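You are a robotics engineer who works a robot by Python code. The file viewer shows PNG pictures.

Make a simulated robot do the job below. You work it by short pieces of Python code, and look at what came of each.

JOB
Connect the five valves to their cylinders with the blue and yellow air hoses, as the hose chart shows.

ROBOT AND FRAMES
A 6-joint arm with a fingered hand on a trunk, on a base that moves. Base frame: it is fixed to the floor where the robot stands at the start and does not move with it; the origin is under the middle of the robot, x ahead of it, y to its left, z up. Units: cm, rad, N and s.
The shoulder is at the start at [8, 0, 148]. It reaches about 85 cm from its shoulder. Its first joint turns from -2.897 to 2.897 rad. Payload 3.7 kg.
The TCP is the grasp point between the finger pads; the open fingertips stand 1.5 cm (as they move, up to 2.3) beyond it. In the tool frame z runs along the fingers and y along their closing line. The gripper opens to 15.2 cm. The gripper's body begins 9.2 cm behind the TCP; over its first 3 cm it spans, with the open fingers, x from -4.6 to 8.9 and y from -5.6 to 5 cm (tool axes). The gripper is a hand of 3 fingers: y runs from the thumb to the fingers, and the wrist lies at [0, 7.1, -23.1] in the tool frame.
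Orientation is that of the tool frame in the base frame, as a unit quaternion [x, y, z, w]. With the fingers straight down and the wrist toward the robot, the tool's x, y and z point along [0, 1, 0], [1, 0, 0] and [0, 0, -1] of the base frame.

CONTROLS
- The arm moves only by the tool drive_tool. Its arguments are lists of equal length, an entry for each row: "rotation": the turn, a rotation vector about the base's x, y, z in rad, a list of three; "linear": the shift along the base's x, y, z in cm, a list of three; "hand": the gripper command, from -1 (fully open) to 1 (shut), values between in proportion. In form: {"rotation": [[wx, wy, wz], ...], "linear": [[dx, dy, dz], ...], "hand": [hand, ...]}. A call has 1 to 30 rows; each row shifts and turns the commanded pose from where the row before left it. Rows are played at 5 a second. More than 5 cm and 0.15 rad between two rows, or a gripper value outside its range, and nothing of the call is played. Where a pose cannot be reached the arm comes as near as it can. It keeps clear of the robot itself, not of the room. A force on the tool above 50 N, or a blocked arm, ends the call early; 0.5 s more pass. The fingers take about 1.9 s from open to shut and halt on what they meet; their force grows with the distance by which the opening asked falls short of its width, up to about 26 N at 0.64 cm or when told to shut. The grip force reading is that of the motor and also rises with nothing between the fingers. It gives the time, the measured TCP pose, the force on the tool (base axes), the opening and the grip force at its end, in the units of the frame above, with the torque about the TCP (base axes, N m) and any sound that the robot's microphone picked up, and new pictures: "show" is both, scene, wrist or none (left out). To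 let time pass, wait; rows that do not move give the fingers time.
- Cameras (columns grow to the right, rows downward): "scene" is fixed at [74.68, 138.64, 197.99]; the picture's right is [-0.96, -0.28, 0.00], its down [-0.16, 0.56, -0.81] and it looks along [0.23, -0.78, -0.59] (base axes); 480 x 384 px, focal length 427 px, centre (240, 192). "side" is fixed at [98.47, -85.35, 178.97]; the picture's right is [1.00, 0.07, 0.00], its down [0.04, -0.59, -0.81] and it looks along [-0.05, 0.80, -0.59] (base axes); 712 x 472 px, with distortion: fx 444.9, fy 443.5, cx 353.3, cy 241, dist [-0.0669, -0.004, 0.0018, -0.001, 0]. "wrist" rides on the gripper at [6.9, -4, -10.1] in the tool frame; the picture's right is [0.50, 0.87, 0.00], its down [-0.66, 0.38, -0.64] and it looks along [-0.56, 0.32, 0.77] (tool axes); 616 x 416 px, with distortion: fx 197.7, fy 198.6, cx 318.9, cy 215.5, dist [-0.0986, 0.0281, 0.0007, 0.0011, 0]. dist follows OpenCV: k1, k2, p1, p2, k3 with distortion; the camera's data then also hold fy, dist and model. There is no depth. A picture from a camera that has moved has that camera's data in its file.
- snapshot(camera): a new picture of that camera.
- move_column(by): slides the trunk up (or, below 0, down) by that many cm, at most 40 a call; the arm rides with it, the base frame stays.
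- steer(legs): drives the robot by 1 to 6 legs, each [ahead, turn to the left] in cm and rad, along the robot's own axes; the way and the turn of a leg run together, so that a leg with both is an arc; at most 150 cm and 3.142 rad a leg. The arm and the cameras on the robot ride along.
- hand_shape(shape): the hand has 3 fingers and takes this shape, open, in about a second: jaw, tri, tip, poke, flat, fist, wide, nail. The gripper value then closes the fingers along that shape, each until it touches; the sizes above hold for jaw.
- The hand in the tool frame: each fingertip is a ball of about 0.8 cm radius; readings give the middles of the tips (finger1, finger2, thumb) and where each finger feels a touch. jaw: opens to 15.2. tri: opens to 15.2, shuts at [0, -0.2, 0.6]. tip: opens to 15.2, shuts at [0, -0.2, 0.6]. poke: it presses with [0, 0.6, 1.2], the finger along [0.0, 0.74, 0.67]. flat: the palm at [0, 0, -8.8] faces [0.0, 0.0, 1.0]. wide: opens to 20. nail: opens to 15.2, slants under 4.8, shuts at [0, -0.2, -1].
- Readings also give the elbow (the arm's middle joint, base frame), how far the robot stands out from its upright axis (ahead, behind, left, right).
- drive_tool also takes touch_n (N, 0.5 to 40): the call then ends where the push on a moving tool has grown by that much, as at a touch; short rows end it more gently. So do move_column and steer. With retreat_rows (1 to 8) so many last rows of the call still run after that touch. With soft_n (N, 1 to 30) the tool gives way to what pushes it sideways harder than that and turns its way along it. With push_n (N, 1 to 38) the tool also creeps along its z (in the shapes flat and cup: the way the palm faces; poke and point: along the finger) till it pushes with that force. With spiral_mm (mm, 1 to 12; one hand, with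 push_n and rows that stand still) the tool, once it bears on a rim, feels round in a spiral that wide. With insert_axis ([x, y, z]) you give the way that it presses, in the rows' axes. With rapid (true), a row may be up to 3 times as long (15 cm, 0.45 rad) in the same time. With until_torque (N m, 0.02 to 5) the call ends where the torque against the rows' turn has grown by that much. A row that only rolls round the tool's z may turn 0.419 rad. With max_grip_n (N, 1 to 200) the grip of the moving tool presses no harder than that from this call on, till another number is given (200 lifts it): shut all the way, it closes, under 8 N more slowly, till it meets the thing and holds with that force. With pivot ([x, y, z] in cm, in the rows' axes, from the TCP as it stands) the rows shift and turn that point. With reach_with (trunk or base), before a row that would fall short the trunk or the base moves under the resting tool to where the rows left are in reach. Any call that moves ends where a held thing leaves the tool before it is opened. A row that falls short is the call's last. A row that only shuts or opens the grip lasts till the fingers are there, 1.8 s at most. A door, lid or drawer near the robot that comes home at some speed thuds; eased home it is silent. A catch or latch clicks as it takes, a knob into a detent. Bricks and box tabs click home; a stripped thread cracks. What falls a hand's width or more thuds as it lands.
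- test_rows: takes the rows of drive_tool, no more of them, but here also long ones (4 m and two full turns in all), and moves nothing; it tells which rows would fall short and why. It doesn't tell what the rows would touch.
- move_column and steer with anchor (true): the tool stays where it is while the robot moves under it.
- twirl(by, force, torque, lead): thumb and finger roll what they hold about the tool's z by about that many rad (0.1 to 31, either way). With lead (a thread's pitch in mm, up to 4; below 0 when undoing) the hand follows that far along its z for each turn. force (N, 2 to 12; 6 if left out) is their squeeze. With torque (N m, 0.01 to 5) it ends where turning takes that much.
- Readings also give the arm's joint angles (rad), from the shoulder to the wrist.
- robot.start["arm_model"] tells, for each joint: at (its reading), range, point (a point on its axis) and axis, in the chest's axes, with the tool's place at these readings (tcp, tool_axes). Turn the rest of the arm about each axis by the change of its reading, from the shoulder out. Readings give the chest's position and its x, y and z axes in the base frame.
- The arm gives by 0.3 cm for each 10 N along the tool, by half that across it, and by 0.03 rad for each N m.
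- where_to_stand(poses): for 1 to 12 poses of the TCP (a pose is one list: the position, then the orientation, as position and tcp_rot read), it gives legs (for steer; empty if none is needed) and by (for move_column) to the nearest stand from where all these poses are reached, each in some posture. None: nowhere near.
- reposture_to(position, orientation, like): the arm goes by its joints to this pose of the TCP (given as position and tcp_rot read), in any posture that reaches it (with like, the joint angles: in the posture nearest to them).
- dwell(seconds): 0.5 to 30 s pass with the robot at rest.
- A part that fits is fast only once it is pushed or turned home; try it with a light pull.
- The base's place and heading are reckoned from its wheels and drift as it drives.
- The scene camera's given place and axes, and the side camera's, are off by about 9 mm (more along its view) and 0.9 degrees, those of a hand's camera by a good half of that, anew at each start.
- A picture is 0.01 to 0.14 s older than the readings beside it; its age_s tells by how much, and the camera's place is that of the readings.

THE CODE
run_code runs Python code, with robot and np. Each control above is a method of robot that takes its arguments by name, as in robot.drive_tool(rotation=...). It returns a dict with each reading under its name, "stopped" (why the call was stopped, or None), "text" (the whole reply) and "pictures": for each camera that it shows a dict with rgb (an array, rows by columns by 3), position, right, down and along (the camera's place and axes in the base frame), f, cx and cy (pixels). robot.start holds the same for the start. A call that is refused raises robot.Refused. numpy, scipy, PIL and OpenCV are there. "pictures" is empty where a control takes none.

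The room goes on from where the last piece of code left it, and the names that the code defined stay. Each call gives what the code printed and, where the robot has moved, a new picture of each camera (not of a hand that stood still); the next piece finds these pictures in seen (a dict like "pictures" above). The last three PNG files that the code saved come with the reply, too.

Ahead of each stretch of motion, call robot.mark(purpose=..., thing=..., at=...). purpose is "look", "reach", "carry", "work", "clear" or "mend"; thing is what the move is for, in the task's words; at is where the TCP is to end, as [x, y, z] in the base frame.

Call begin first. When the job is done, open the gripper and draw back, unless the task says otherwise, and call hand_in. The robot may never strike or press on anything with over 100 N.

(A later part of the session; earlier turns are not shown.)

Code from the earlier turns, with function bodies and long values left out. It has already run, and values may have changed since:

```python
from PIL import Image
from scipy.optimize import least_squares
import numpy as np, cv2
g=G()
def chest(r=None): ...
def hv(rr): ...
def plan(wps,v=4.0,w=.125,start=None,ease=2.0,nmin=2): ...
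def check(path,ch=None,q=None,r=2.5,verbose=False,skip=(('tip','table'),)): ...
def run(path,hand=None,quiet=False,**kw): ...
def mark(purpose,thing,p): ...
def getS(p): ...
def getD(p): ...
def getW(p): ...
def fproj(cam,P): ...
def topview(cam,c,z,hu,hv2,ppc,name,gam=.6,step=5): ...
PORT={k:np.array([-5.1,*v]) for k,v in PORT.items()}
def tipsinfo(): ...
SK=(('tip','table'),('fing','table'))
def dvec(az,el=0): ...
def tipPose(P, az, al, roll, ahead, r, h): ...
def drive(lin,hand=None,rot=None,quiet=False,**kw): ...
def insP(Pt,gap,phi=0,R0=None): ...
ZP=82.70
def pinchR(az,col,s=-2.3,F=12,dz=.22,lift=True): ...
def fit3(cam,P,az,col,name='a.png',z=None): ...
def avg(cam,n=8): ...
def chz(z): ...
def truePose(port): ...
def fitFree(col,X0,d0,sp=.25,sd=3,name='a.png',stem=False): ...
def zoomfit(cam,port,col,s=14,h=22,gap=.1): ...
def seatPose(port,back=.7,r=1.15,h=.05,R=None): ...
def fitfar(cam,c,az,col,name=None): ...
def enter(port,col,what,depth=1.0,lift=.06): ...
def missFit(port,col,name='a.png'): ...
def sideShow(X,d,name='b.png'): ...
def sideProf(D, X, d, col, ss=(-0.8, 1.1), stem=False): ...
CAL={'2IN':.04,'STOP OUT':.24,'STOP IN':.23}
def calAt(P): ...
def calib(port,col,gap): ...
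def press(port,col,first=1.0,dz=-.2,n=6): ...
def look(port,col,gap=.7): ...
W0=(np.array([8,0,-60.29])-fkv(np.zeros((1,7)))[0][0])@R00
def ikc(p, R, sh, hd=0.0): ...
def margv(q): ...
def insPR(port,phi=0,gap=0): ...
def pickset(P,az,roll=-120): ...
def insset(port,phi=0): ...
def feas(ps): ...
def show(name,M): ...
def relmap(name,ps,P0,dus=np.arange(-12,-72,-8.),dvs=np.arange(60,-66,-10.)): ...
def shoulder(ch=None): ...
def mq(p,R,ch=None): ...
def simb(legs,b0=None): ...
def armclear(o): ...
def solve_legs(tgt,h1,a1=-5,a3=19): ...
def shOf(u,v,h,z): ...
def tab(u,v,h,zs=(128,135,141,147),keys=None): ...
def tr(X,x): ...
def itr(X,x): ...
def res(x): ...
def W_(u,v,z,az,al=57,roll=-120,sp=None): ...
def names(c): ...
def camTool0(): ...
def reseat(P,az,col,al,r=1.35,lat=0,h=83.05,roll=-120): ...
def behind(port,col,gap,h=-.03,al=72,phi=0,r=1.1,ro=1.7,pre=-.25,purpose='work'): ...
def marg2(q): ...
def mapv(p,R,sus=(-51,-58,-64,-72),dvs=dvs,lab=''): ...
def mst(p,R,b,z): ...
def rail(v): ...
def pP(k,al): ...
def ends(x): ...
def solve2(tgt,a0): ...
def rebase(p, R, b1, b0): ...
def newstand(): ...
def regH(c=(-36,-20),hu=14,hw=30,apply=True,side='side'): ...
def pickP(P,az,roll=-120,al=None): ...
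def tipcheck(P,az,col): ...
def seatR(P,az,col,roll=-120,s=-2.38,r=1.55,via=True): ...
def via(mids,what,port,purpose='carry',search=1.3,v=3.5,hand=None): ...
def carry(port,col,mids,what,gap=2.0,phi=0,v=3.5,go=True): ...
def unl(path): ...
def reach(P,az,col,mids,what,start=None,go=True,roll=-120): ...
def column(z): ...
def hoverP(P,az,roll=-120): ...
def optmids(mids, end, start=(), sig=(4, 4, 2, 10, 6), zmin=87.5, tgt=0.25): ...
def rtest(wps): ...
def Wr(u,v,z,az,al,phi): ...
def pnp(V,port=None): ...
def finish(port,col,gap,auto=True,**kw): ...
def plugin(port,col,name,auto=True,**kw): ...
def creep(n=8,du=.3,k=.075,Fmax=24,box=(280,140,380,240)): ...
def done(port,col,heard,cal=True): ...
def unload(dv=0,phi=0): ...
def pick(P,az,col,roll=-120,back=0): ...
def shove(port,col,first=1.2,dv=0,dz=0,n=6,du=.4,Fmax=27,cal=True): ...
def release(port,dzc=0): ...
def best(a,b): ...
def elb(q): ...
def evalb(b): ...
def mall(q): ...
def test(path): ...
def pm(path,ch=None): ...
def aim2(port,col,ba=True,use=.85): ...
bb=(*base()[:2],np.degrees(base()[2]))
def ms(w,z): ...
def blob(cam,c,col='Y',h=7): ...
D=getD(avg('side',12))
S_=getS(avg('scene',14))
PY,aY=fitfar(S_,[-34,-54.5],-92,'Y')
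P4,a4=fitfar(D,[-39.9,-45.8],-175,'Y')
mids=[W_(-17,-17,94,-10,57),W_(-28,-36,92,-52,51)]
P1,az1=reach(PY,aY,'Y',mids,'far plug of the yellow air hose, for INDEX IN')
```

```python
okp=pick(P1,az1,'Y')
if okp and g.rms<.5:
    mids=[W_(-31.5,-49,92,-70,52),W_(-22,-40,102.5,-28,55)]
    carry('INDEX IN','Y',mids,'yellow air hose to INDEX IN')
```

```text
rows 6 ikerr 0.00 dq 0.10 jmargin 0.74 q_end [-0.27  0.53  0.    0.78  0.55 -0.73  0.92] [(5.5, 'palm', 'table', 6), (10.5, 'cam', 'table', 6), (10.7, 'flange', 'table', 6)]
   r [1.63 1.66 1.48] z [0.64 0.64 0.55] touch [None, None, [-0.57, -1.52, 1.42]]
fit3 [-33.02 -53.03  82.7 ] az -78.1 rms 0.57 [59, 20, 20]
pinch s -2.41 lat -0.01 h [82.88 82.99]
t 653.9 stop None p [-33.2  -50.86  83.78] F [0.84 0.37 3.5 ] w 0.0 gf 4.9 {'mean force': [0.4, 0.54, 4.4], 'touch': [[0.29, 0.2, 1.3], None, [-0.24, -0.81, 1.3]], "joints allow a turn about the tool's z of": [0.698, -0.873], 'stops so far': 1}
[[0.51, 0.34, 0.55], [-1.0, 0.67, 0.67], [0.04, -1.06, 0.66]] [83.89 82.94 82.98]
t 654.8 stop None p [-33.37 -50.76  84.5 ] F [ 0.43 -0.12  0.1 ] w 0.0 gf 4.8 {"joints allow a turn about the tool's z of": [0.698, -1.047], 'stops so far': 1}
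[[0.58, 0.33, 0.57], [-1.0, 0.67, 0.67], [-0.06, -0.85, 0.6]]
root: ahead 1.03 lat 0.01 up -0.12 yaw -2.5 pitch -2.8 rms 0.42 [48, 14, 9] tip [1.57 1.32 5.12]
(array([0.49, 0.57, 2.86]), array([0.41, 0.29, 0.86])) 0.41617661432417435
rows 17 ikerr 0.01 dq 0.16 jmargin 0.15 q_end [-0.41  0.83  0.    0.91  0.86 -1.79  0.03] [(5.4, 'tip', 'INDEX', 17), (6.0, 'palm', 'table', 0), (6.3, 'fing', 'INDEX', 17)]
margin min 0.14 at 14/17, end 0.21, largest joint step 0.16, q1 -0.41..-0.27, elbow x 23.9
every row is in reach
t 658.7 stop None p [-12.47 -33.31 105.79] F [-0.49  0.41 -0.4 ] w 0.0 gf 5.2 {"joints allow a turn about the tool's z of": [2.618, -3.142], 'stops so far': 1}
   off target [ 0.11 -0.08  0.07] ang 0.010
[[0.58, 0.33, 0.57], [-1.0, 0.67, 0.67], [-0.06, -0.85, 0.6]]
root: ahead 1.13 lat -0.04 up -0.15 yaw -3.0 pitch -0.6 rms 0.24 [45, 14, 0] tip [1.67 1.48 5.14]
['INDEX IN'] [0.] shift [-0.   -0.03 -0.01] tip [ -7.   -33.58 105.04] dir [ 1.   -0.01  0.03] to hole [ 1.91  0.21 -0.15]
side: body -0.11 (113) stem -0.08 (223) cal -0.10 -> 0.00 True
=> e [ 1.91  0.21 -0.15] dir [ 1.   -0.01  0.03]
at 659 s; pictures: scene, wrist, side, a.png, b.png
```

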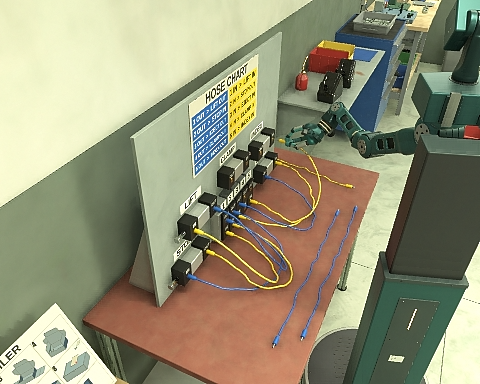

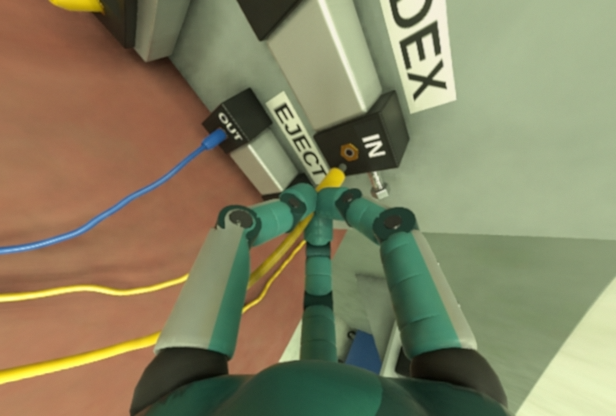

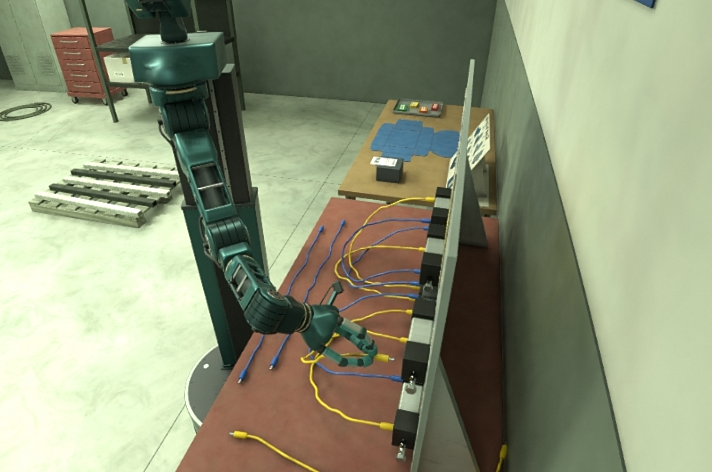

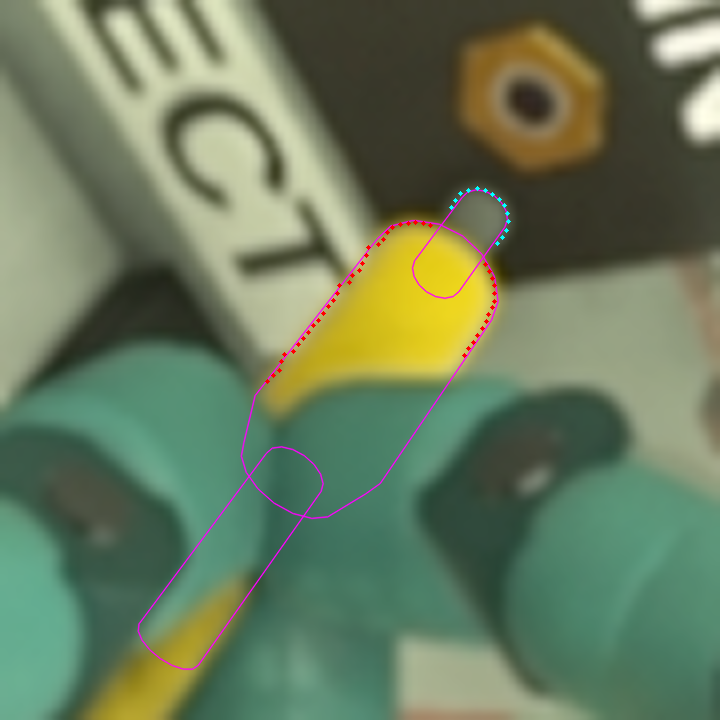

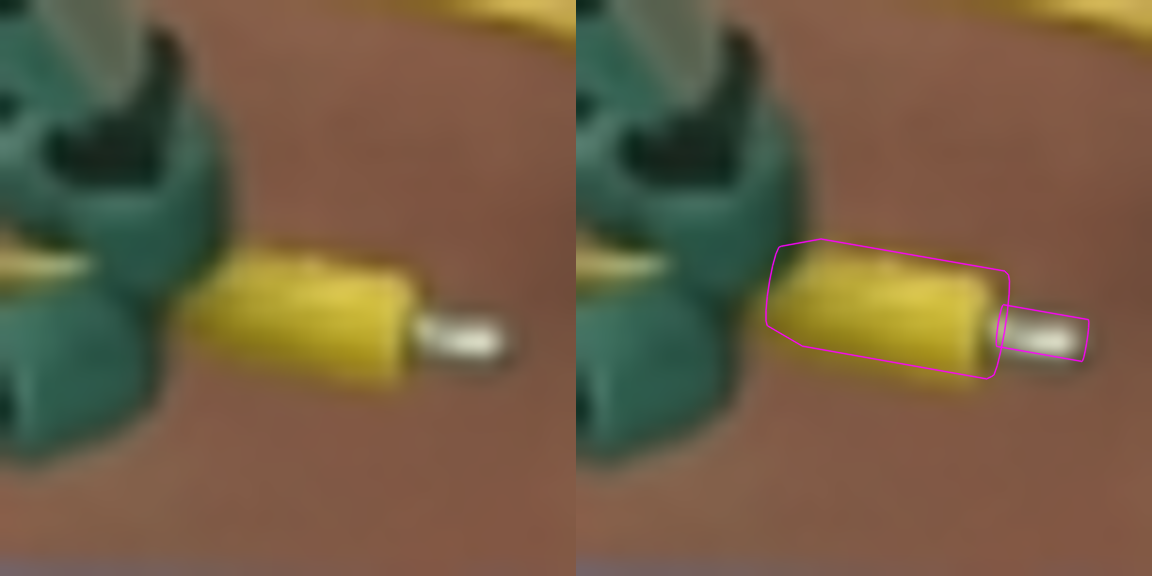

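```python
g.e=np.array([1.88,.24,-.1]);g.dd=np.array([1,-.012,.02]);plugin('INDEX IN','Y','yellow air hose',al=71)
```

```text
entered F [-3.7  0.3 -0.1] None [[0.58, 0.33, 0.57], [-1.0, 0.67, 0.67], [-0.06, -0.85, 0.6]]
front gap 0.68 [ 0.02 -0.01] [ 1.7 -0.6] 0
step [-0.28 -0.14 -0.25] turn [ 0.   -0.24 -0.05] (0.41, array([-0.42,  0.8 ,  0.  ,  0.83,  0.98, -1.59, -0.13]))
[(1.7, 'tip', 'INDEX'), (3.1, 'fing', 'INDEX'), (7.0, 'tip', 'panel')]
[-4.83  0.15  0.81] [0.2 0.1 0.2] 10.4 [[0.39, 0.25, 0.33], [-0.83, 0.5, 0.38], [0.01, -0.95, 0.52]]
free fit [-0.02  0.16 -0.05] [-0.6  0.7]
tips rel. rear [[-0.88, 0.03, 1.22], [-1.13, -0.79, 0.32], [-1.0, 0.88, 0.28]] dir [ 1.   -0.01  0.01] rear-port [-3.69  0.17 -0.07] side -0.19 (113) cal -0.10
not pushed yet [-1.07  0.05  0.3 ]
at 665 s; pictures: scene, wrist, side, a.png, c.png
```

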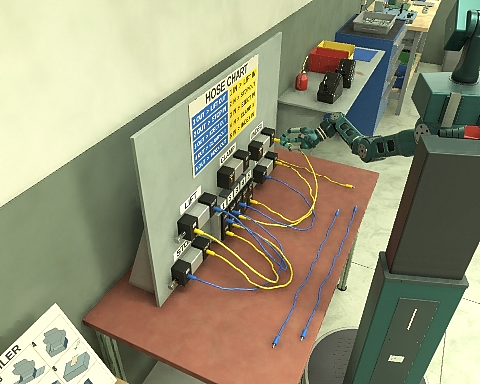

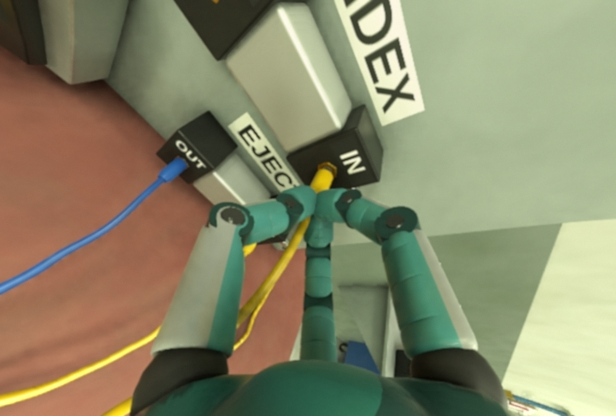

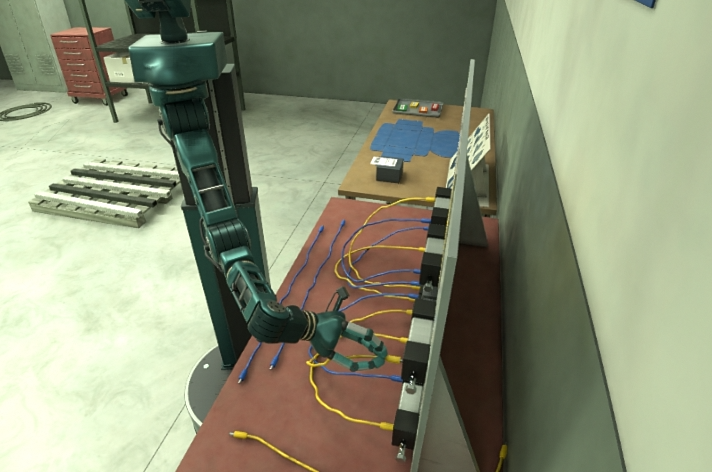

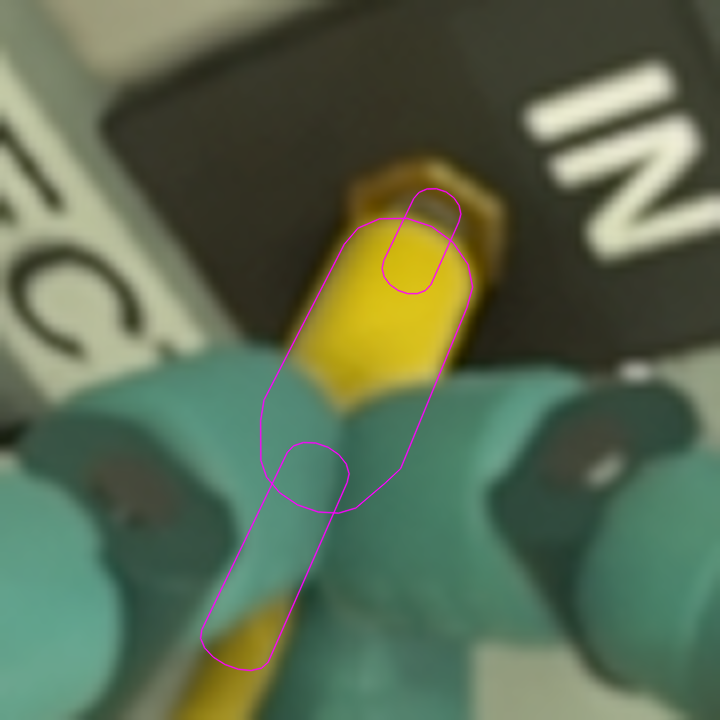

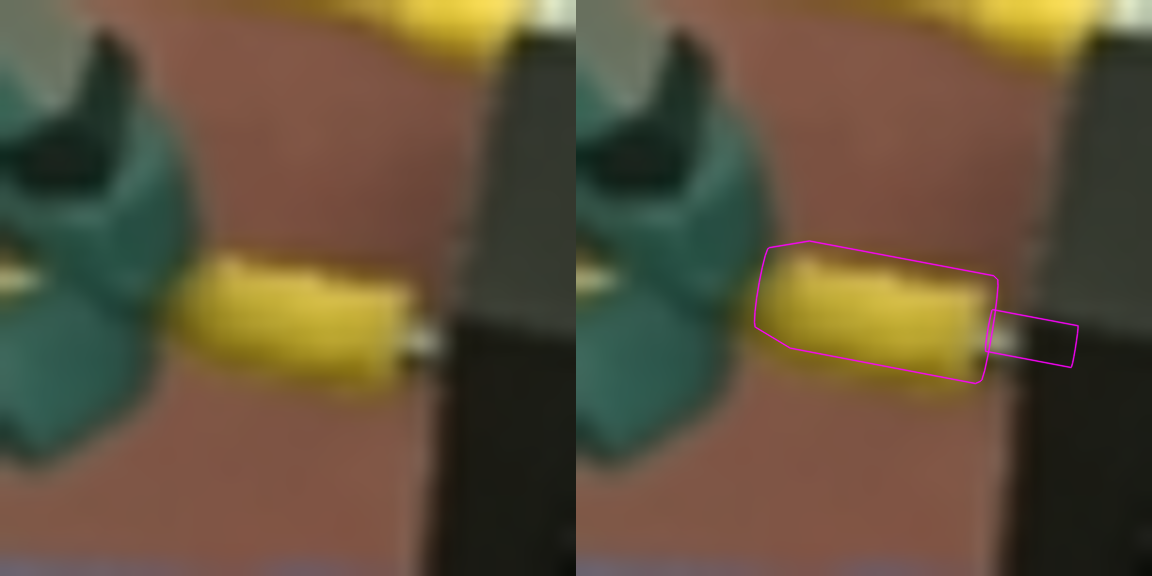

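```python
shove('INDEX IN','Y',first=1.3,dv=-.03,dz=-.12)
```

```text
[ -9.43 -33.37 105.64] [-11.    0.6  -0.4] 4.6 [[0.49, 0.34, 0.38], [-0.75, 0.52, 0.47], [0.01, -0.95, 0.52]] [False, False, True] None None
[ -9.36 -33.28 105.68] [-15.2   0.9  -0.1] 4.0 [[0.49, 0.34, 0.38], [-0.89, 0.52, 0.56], [0.01, -0.95, 0.52]] [False, False, True] None None
[ -9.08 -33.23 105.54] [-19.8   1.5   0.5] 5.6 [[0.49, 0.34, 0.38], [-0.89, 0.52, 0.56], [0.01, -0.95, 0.52]] [False, True, True] None None
[ -9.07 -33.28 105.64] [-23.1   1.    1.1] 5.1 [[0.49, 0.34, 0.38], [-0.89, 0.52, 0.56], [0.01, -0.95, 0.52]] [False, True, True] None None
[ -8.75 -33.09 105.86] [-19.6  -0.1   1.1] 4.7 [[0.49, 0.34, 0.38], [-0.98, 0.54, 0.47], [0.01, -0.95, 0.52]] [False, True, True] snap None
front gap 0.04 [ 0.1  -0.04] [-0.4  0.6] 0
side offset in hole -0.10 (92), predicted -0.10
LATCHED INDEX IN 14 ['1IN', '1OUT', '2IN', '2OUT', '3IN', '3OUT', '5IN', 'EJECT IN', 'EJECT OUT', 'INDEX IN', 'LIFT IN', 'LIFT OUT', 'STOP IN', 'STOP OUT']
at 670 s; pictures: scene, wrist, side, b.png
```

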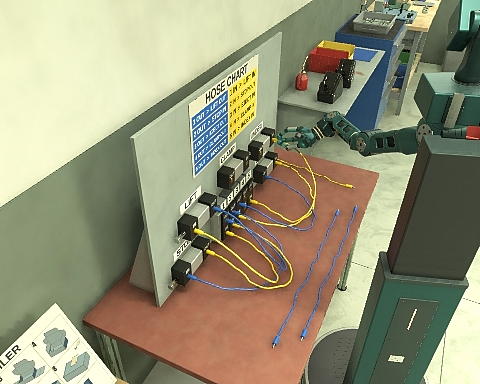

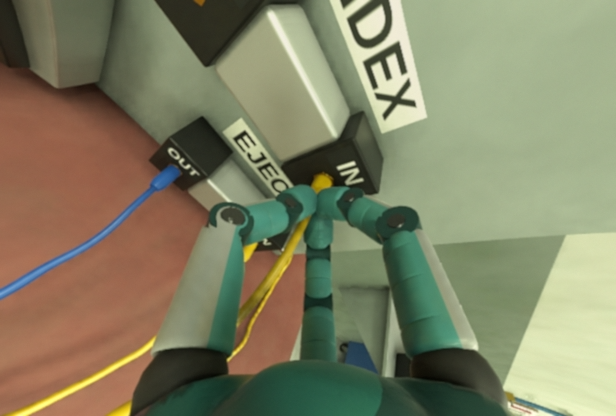

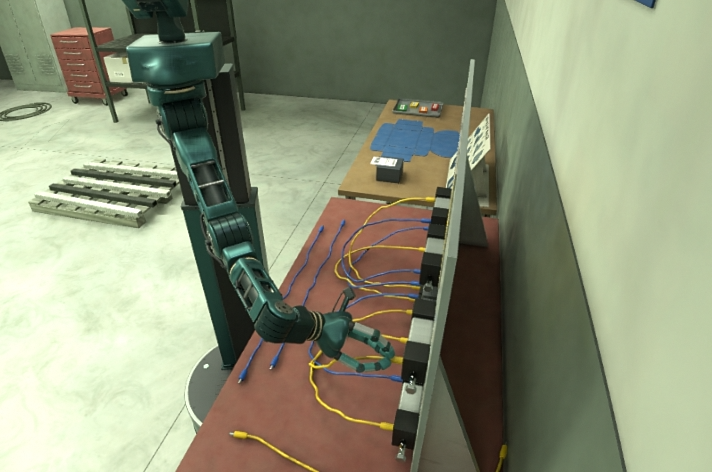

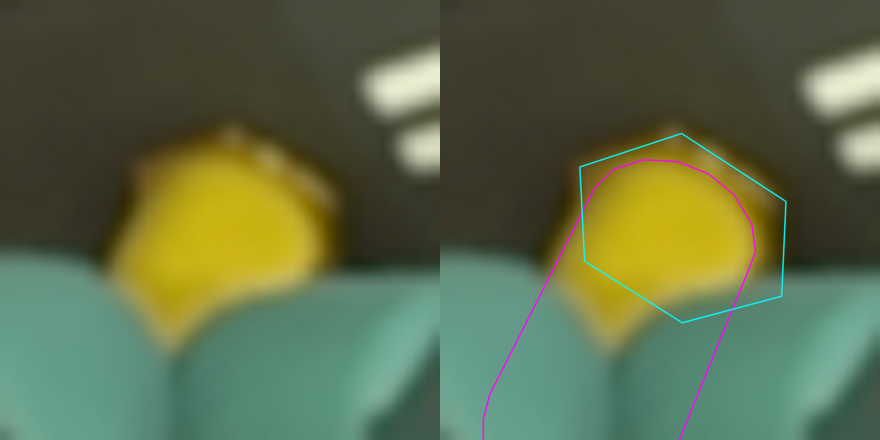

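```python
path=plan(unload()+[W_(-22,-39,114,-30,60),W_(-38,-48,120,-112,52)],w=.135);check(path,r=1.7,skip=SK)
if test(path) and g.ok:
    mark('reach','last yellow air hose, for valve 4 IN - CLAMP IN',[-37.4,-45.6,84]);run(unl(path),hand=hv(1.6),max_grip_n=12)
    Dp=avg('side',14);Sp=avg('scene',14);D=getD(Dp);S_=getS(Sp);P4,a4=fitfar(D,P4,a4,'Y')
    Image.fromarray(cv2.resize(Dp['rgb'][290:472,210:440],None,fx=5,fy=5,interpolation=cv2.INTER_CUBIC)).save('a.png')
    Image.fromarray(cv2.resize(Sp['rgb'][110:260,220:390],None,fx=6,fy=6,interpolation=cv2.INTER_CUBIC)).save('b.png')
```

```text
rows 22 ikerr 0.01 dq 0.18 jmargin 0.14 q_end [-0.44  0.74  0.    1.82 -0.16 -1.81  1.83] [(1.5, 'tip', 'INDEX', 0), (3.0, 'fing', 'INDEX', 0), (6.8, 'tip', 'panel', 0)]
margin min 0.13 at 16/22, end 0.19, largest joint step 0.18, q1 -0.44..-0.31, elbow x 28.6
every row is in reach
t 674.9 stop None p [-38.01 -47.8  119.97] F [ 0.65 -0.17 -0.9 ] w 1.55 gf 0.1 {"joints allow a turn about the tool's z of": [1.222, -0.175], 'stops so far': 1}
   off target [ 1.22  0.2  -0.03] ang 0.010
far fit [-39.69 -45.85] az -177
at 675 s; pictures: scene, wrist, side, a.png, b.png
```

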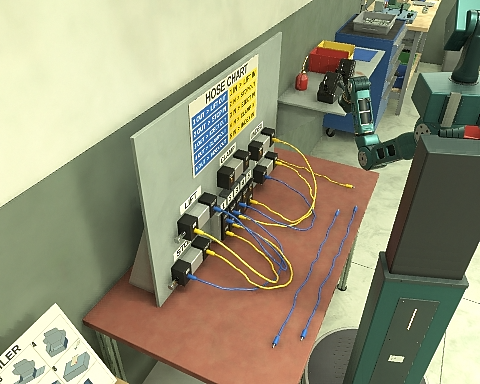

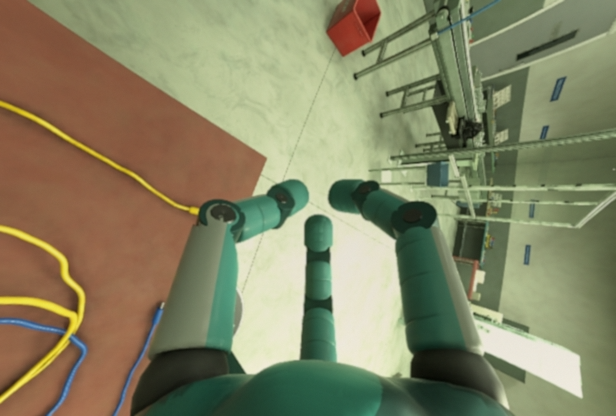

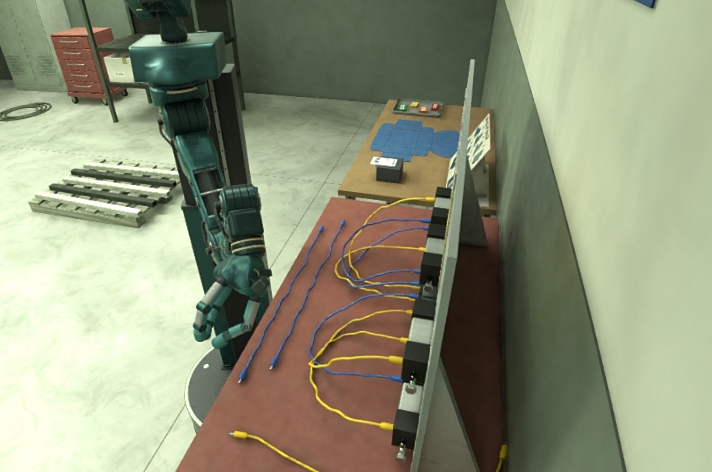

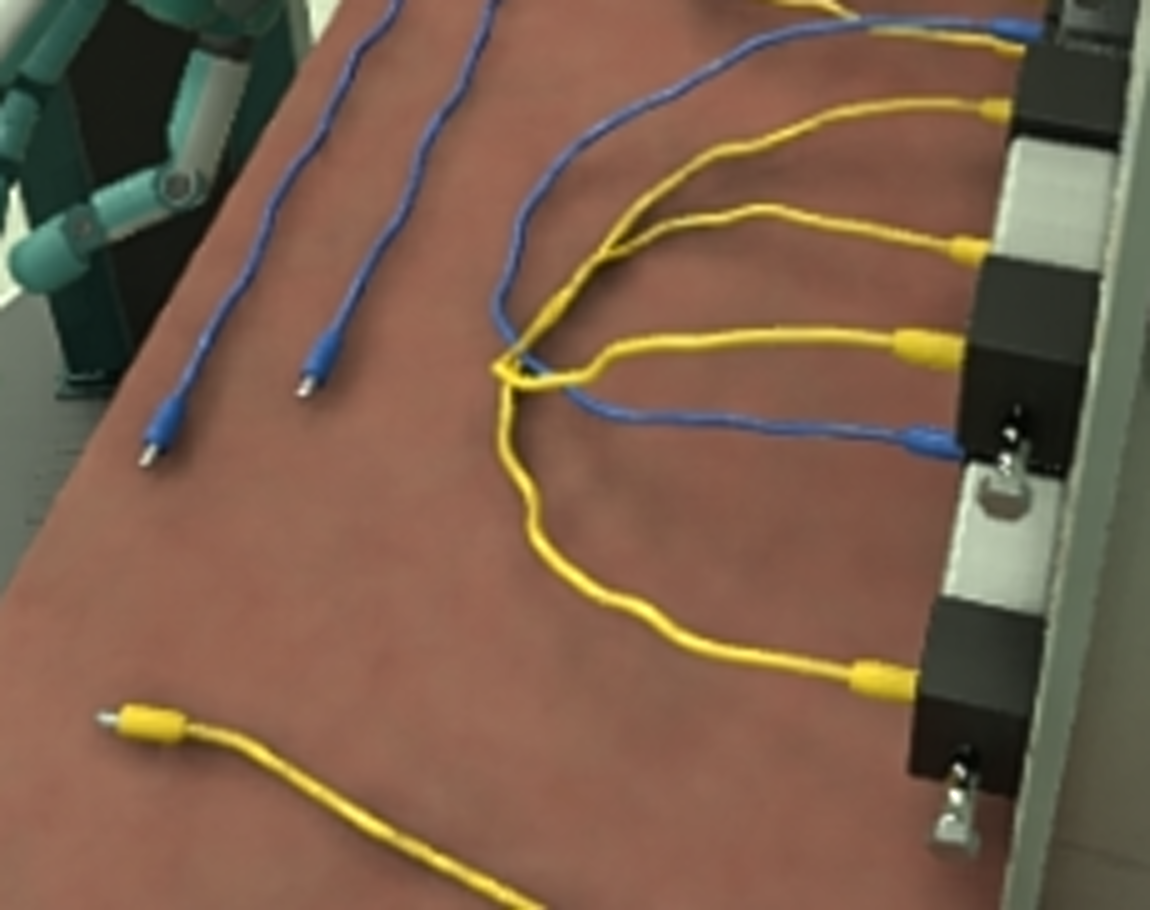

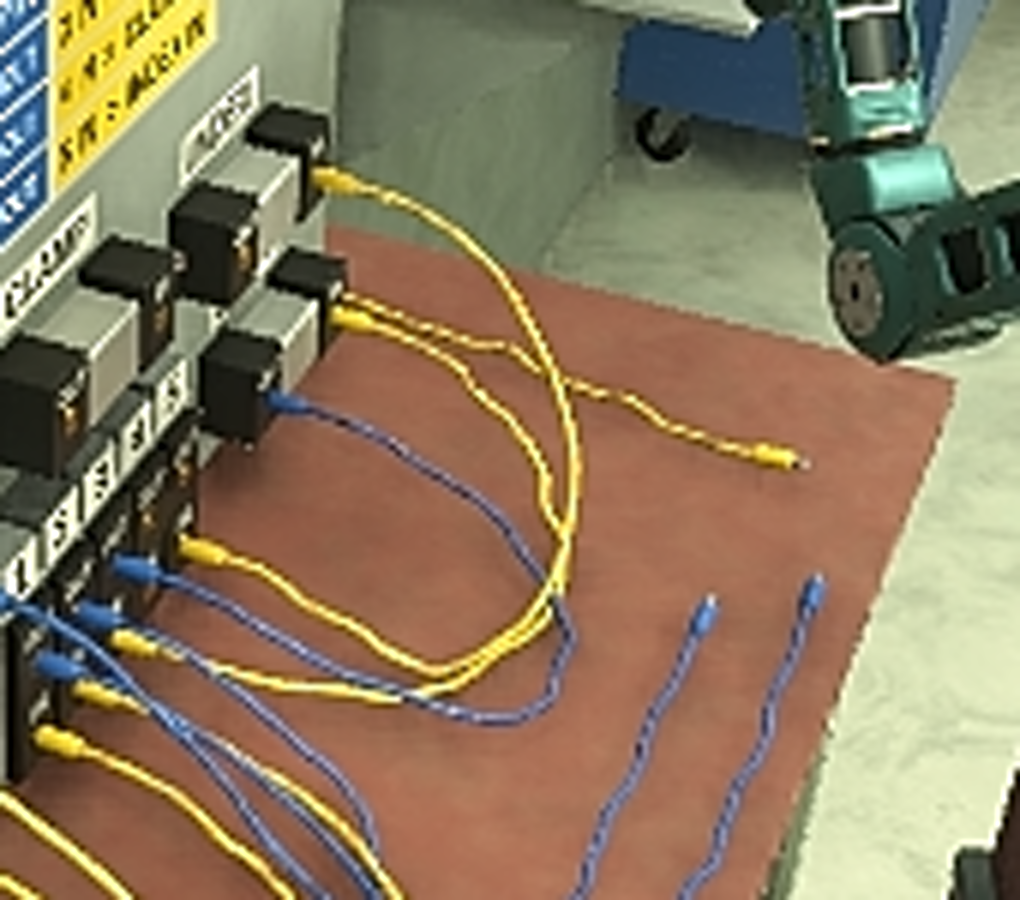

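```python
def curve3(pa,pb):
    pb=np.array(pb,float);t=np.linspace(0,len(pb)-1,200);pbb=np.c_[np.interp(t,np.arange(len(pb)),pb[:,0]),np.interp(t,np.arange(len(pb)),pb[:,1])];out=[]
    for a in pa:
        r_=[least_squares(lambda X:np.r_[fproj(D,X)-a,fproj(S_,X)-b],[-18,-30,95]) for b in pbb[::5]];k=int(np.argmin([x.cost for x in r_]));out.append(r_[k].x)
    return np.array(out)
pa=(np.array([(900,345),(800,335),(700,342),(620,350),(580,378),(520,383),(500,370)])+.5)/5-.5+[210,290];pb=(np.array([(330,178),(350,183),(420,210),(480,255),(520,300),(555,380),(575,460),(570,540),(550,600)])+.5)/6-.5+[220,110]
HC=curve3(pa,pb);print(HC.round(1))
def pickO(P,az,azh,al,s=None,r=1.4,h=82.93):
    s=s or -2.38-(50-al)*.022;return tipPose(np.array([P[0],P[1],ZP])+s*dvec(az),azh,al,-120,0,r,h)
def linkd(p,R,z,C):
    sh=shOf(*bb,z);q=ikc(p,R,sh,np.radians(bb[2]));w=p+R@W0;a=np.arctan2(*(w-sh)[[1,0]]);el=sh+34.3*np.array([np.cos(a)*np.sin(q[1]+.1022),np.sin(a)*np.sin(q[1]+.1022),-np.cos(q[1]+.1022)])
    t=np.linspace(0,1,12)[:,None];fore=el+t*(w-el);hand=p+(-9-t*14)*R[:,2]
    d=lambda A:np.linalg.norm(A[:,None]-C[None],axis=2).min();return '%.2f fore %.1f hand %.1f elbow z %.0f'%(mall(q),d(fore),d(hand),el[2])
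for azh in (-165,-158):
    for al in (38,44,50):
        print(azh,al,[(z,linkd(*pickO(P4,a4,azh,al),z,HC)) for z in (111,116)])
```

```text
[[ -7.9 -33.8 105.1]
 [-12.2 -33.7 104.4]
 [-16.5 -33.7 102.7]
 [-20.3 -33.1 100.3]
 [-22.3 -33.2  97.8]
 [-26.1 -30.8  93.4]
 [-29.6 -24.6  85.7]]
-165 38 [(111, '0.13 fore 9.2 hand 9.7 elbow z 94'), (116, '0.09 fore 9.2 hand 9.7 elbow z 97')]
-165 44 [(111, '0.13 fore 6.9 hand 8.6 elbow z 94'), (116, '0.08 fore 6.9 hand 8.6 elbow z 98')]
-165 50 [(111, '0.13 fore 4.7 hand 8.2 elbow z 95'), (116, '0.06 fore 4.7 hand 8.2 elbow z 99')]
-158 38 [(111, '0.22 fore 9.6 hand 8.4 elbow z 92'), (116, '0.18 fore 9.6 hand 8.4 elbow z 95')]
-158 44 [(111, '0.22 fore 7.2 hand 7.0 elbow z 93'), (116, '0.18 fore 7.2 hand 7.0 elbow z 96')]
-158 50 [(111, '0.22 fore 4.8 hand 6.1 elbow z 93'), (116, '0.17 fore 4.8 hand 6.1 elbow z 96')]
at 675 s; pictures: none, as the robot has not moved
```

```python
column(114.)
ph,Rh=pickO(P4,a4,-163,42,r=1.6);ph=ph-3.4*Rh[:,2]+[0,0,.5]
path=plan([(ph,Rh,2.5)],w=.135);check(path,r=1.7,skip=SK);print([linkd(p,R,chest()[0][2],HC) for p,R in list(zip(*path))[::3]])
if test(path) and g.ok:
    run(path,hand=hv(1.6));P1,az1=fit3(getW(avg('wrist',3)),P4,a4,'Y')
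```

```text
chest [-69.8   7.1 114.1] [-38.07 -47.76  94.26] None
rows 9 ikerr 0.00 dq 0.15 jmargin 0.18 q_end [-0.55  0.97  0.    1.07 -0.57 -1.65  2.82] [(3.1, 'upper', 'table', 0), (9.5, 'palm', 'table', 9), (9.8, 'fore', 'table', 1)]
['0.18 fore 19.6 hand 12.9 elbow z 91', '0.26 fore 16.2 hand 9.4 elbow z 92', '0.33 fore 10.4 hand 6.7 elbow z 95', '0.12 fore 7.9 hand 8.0 elbow z 98']
margin min 0.13 at 9/9, end 0.13, largest joint step 0.15, q1 -0.55..-0.44, elbow x 30.7
every row is in reach
t 680.9 stop None p [-35.05 -45.12  87.06] F [0.94 0.39 0.1 ] w 1.55 gf 0.2 {"joints allow a turn about the tool's z of": [0.175, -1.222], 'stops so far': 1}
   off target [ 0.09 -0.02  0.11] ang 0.006
fit3 [-39.28 -45.49  82.7 ] az -174.9 rms 0.28 [76, 15, 4]
at 681 s; pictures: scene, wrist, side, a.png
```

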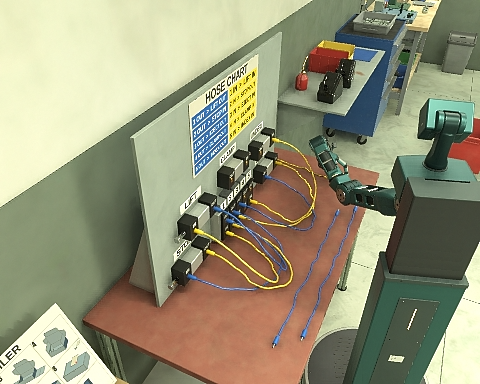

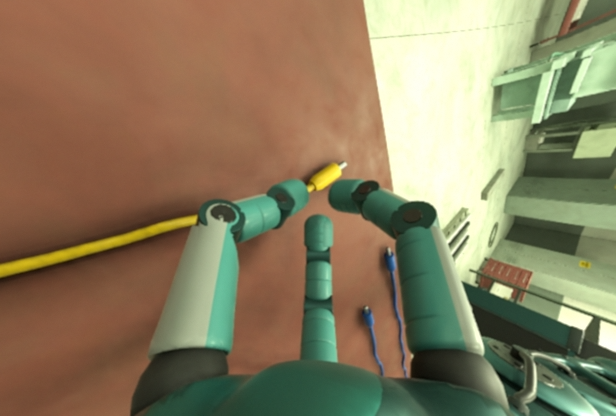

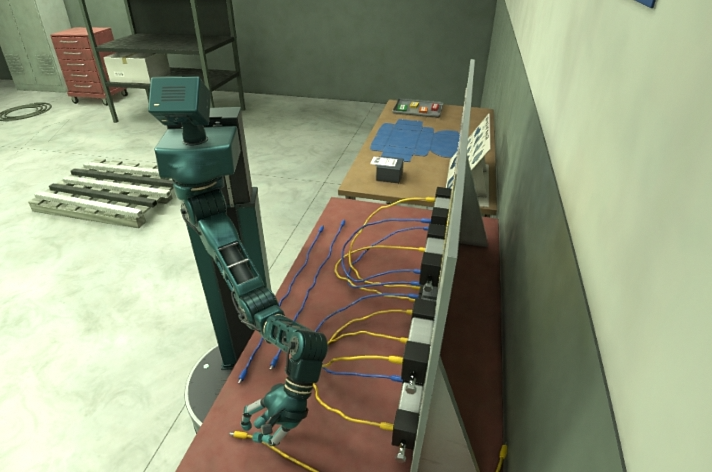

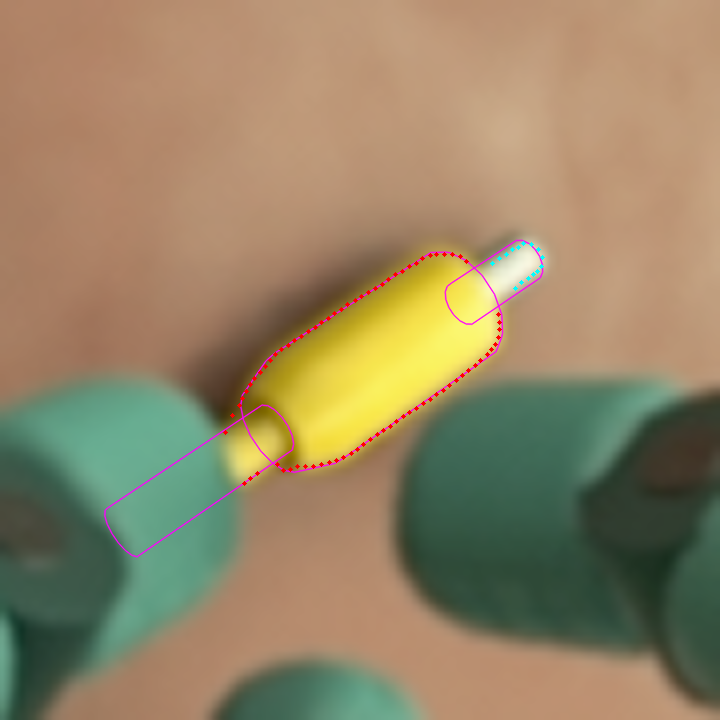

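```python
pa,Ra=pickO(P1,az1,-164,44,r=1.55,h=83.0);path=plan([(pa-1.0*Ra[:,2]+[0,0,.8],Ra,1.6),(pa,Ra,.9)]);check(path,r=1.55,skip=SK)
if test(path) and g.ok:
    mark('reach','last yellow air hose, for valve 4 IN - CLAMP IN',pa);run(path,hand=hv(1.55),quiet=True);drive([[0,0,0]]*2,push_n=2.5,insert_axis=[0,0,-1],quiet=True);tipsinfo();P1,az1=tipcheck(P1,az1,'Y')
    if abs(g.off[1])<.5 and abs(g.off[0]+2.5)<.7 and g.th.max()<83.2: pinchR(az1,'Y',s=-2.5,dz=.18);print(g.plug,g.rms)
```

```text
rows 6 ikerr 0.01 dq 0.02 jmargin 0.17 q_end [-0.53  0.91  0.    1.07 -0.59 -1.61  2.83] [(6.2, 'palm', 'table', 6), (8.1, 'upper', 'table', 5), (9.8, 'fore', 'table', 5)]
margin min 0.12 at 6/6, end 0.12, largest joint step 0.02, q1 -0.55..-0.53, elbow x 33.0
every row is in reach
   r [1.58 1.58 1.48] z [0.64 0.55 0.52] touch [None, [-1.52, 0.26, 1.65], [-0.51, -1.54, 1.53]]
fit3 [-39.36 -45.37  82.7 ] az -175.0 rms 0.30 [53, 15, 19]
pinch s -2.56 lat 0.13 h [83.09 83.18]
t 684.6 stop None p [-37.06 -45.28  83.98] F [ 0.28 -0.35  6.7 ] w 0.0 gf 5.1 {'mean force': [1.0, -0.2, 6.0], 'touch': [[0.57, 0.41, 1.61], None, None], "joints allow a turn about the tool's z of": [0.175, -1.222], 'stops so far': 1}
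[[0.85, 0.33, 0.68], [-0.79, 0.44, 0.87], [-0.05, -0.98, 0.66]] [84.12 83.03 83.14]
t 685.4 stop None p [-37.   -45.22  84.61] F [ 1.02  0.   -0.8 ] w 0.0 gf 5.1 {"joints allow a turn about the tool's z of": [0.175, -1.222], 'stops so far': 1}
[[0.53, 0.29, 0.49], [-0.79, 0.44, 0.87], [-0.06, -1.01, 0.77]]
root: ahead 0.73 lat -0.09 up -0.17 yaw 0.0 pitch 9.6 rms 0.26 [51, 19, 1] tip [2.17 1.31 4.56]
(array([0.64, 0.43, 2.63]), array([0.59, 0.34, 0.74])) 0.2633394936190862
at 686 s; pictures: scene, wrist, side, b.png, a.png
```

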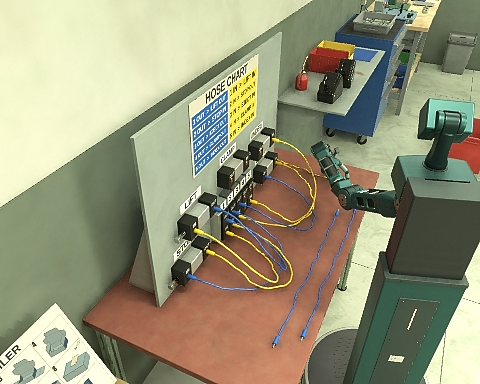

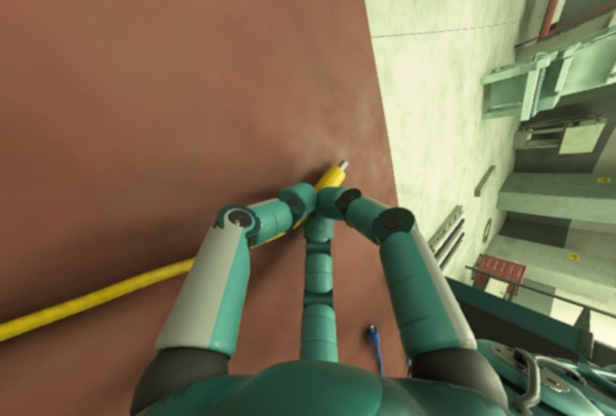

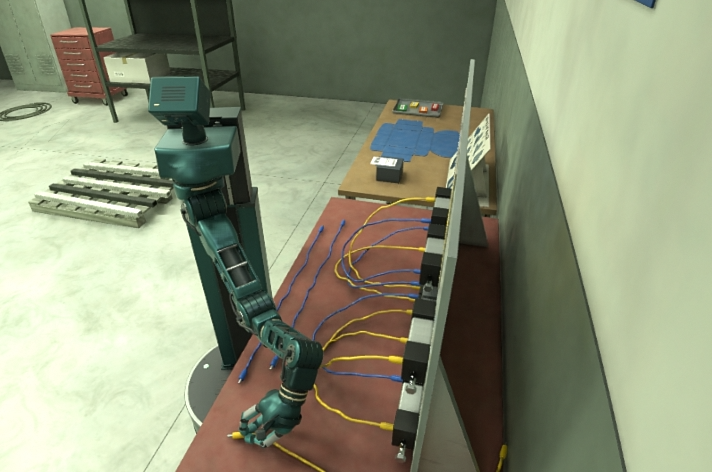

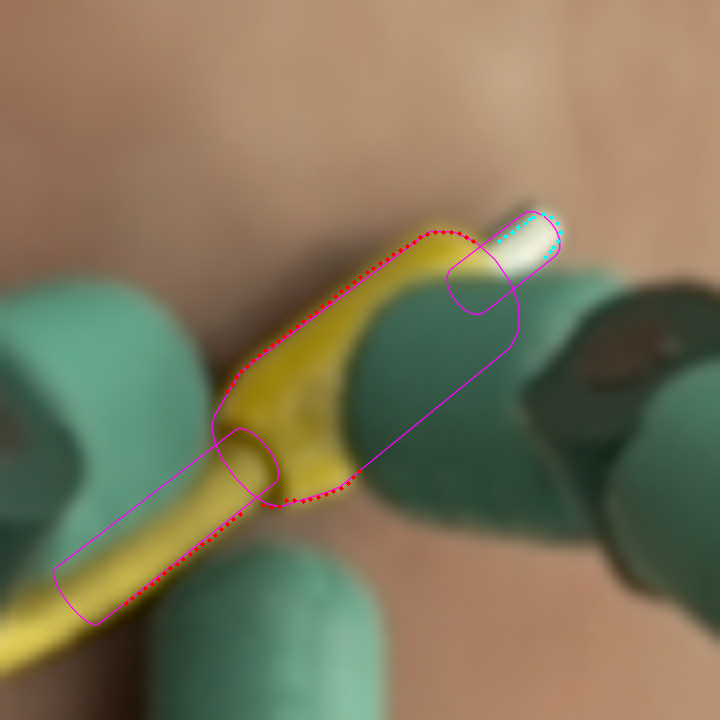

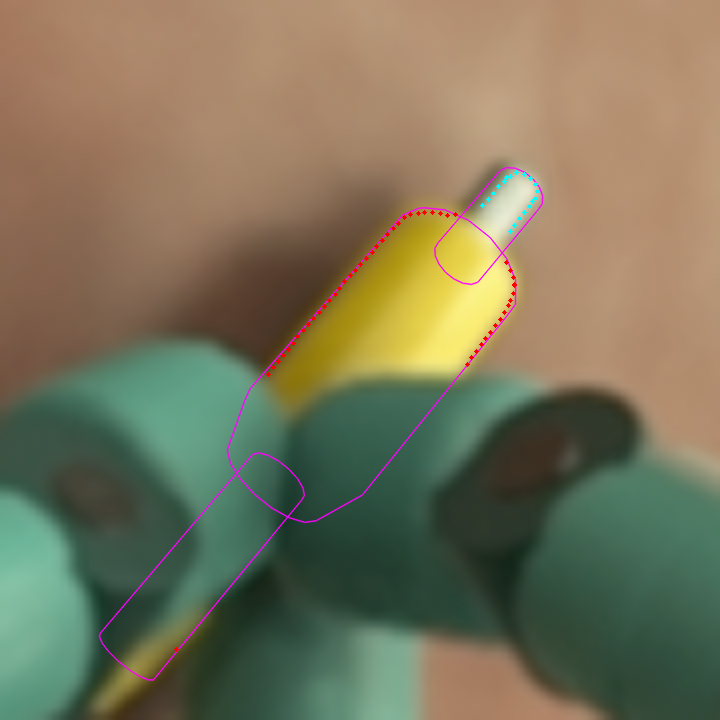

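```python
import inspect
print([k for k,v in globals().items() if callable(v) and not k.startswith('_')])
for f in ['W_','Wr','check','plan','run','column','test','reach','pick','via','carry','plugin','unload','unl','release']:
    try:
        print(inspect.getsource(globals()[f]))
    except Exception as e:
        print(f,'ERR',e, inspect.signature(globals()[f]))
from PIL import Image
Image.fromarray(robot.snapshot(camera='side')['pictures']['side']['rgb']).resize((1424,944)).save('a.png')
Image.fromarray(robot.snapshot(camera='scene')['pictures']['scene']['rgb']).resize((1200,960)).save('b.png')
Image.fromarray(robot.snapshot(camera='wrist')['pictures']['wrist']['rgb']).resize((1232,832)).save('c.png')
```

```text
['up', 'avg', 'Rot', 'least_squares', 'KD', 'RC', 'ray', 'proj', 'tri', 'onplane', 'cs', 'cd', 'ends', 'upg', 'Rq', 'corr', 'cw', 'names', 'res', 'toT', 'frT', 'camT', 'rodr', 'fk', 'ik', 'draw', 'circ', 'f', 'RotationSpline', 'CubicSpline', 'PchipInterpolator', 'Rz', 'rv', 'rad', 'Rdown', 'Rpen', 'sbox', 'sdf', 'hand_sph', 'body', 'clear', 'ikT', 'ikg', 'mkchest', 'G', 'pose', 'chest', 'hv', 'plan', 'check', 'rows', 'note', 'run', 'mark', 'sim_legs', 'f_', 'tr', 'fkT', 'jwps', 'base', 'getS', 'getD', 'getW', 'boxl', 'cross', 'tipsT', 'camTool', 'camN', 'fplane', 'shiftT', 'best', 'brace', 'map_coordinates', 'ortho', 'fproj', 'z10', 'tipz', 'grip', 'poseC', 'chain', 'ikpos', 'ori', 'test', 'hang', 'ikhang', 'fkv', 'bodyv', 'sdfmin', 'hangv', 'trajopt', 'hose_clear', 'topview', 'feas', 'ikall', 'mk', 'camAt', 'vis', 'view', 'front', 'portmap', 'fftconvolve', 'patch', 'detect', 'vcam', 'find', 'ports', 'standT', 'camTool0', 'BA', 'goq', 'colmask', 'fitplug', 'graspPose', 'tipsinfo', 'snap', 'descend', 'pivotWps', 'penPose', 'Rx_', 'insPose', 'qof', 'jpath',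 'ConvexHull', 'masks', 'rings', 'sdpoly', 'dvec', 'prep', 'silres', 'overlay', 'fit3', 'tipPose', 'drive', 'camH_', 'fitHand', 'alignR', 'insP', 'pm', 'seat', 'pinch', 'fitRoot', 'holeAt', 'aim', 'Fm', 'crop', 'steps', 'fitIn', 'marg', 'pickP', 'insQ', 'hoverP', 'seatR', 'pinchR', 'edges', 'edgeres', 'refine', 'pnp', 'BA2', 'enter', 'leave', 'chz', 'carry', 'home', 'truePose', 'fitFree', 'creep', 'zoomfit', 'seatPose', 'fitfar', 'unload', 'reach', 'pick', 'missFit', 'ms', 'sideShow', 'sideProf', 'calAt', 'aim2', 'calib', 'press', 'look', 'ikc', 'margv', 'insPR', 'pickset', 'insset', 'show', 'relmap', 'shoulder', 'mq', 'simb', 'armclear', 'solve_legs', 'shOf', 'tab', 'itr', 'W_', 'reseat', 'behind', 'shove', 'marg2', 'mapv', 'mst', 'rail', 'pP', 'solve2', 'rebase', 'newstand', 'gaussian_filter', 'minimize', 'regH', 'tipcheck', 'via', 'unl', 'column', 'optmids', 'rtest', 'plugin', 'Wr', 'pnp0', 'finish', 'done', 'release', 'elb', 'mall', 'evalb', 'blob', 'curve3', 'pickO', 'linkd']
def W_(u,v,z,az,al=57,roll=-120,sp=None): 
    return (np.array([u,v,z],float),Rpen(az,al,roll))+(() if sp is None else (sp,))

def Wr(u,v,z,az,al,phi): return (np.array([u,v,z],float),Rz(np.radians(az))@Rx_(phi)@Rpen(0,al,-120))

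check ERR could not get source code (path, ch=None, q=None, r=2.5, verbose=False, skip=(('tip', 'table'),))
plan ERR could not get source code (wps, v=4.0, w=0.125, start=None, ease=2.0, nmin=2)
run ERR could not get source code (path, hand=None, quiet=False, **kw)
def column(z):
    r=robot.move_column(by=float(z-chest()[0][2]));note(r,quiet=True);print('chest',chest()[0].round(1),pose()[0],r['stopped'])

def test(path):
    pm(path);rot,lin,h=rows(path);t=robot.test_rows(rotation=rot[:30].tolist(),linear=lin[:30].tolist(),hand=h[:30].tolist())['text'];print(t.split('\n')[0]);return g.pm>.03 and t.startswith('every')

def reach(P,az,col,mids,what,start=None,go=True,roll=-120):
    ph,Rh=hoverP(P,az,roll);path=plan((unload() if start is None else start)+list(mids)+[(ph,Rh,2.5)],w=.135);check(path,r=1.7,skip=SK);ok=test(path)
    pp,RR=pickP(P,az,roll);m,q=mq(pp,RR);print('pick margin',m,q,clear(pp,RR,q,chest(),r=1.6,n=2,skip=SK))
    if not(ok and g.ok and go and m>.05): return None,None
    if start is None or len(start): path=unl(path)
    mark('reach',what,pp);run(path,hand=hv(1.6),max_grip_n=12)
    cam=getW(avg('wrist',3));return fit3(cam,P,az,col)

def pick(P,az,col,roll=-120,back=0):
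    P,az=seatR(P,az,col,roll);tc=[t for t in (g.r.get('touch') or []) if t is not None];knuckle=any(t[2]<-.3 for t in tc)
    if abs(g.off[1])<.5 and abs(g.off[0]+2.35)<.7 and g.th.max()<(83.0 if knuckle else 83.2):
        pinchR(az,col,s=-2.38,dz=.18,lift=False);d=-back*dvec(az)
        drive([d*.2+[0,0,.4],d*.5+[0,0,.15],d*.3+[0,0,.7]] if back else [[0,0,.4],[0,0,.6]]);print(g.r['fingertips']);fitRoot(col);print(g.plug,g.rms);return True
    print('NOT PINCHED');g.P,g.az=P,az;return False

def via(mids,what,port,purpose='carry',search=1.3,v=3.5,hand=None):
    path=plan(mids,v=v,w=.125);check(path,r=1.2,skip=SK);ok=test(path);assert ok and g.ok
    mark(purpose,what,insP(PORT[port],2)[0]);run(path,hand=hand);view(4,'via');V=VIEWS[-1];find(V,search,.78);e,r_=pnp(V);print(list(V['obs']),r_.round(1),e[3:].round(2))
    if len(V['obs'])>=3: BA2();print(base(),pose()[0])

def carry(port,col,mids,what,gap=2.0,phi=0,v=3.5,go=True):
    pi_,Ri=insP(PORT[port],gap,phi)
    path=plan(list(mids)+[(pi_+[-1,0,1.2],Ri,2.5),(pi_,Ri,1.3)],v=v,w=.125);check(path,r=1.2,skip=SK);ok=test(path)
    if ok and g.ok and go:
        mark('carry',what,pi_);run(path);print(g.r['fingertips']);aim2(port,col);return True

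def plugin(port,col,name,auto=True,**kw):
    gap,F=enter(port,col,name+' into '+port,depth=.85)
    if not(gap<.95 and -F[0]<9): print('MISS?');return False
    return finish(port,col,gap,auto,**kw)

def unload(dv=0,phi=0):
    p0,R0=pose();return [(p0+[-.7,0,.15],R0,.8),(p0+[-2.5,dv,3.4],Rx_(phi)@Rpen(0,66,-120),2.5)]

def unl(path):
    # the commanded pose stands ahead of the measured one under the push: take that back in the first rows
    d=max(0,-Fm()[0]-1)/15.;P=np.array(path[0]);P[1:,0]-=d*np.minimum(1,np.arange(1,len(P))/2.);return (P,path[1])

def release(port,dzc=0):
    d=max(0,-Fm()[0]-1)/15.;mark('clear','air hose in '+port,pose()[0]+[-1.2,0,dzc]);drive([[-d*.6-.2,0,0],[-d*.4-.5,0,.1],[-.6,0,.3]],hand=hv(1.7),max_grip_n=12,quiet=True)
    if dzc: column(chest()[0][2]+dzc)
at 686 s; pictures: a.png, b.png, c.png
```

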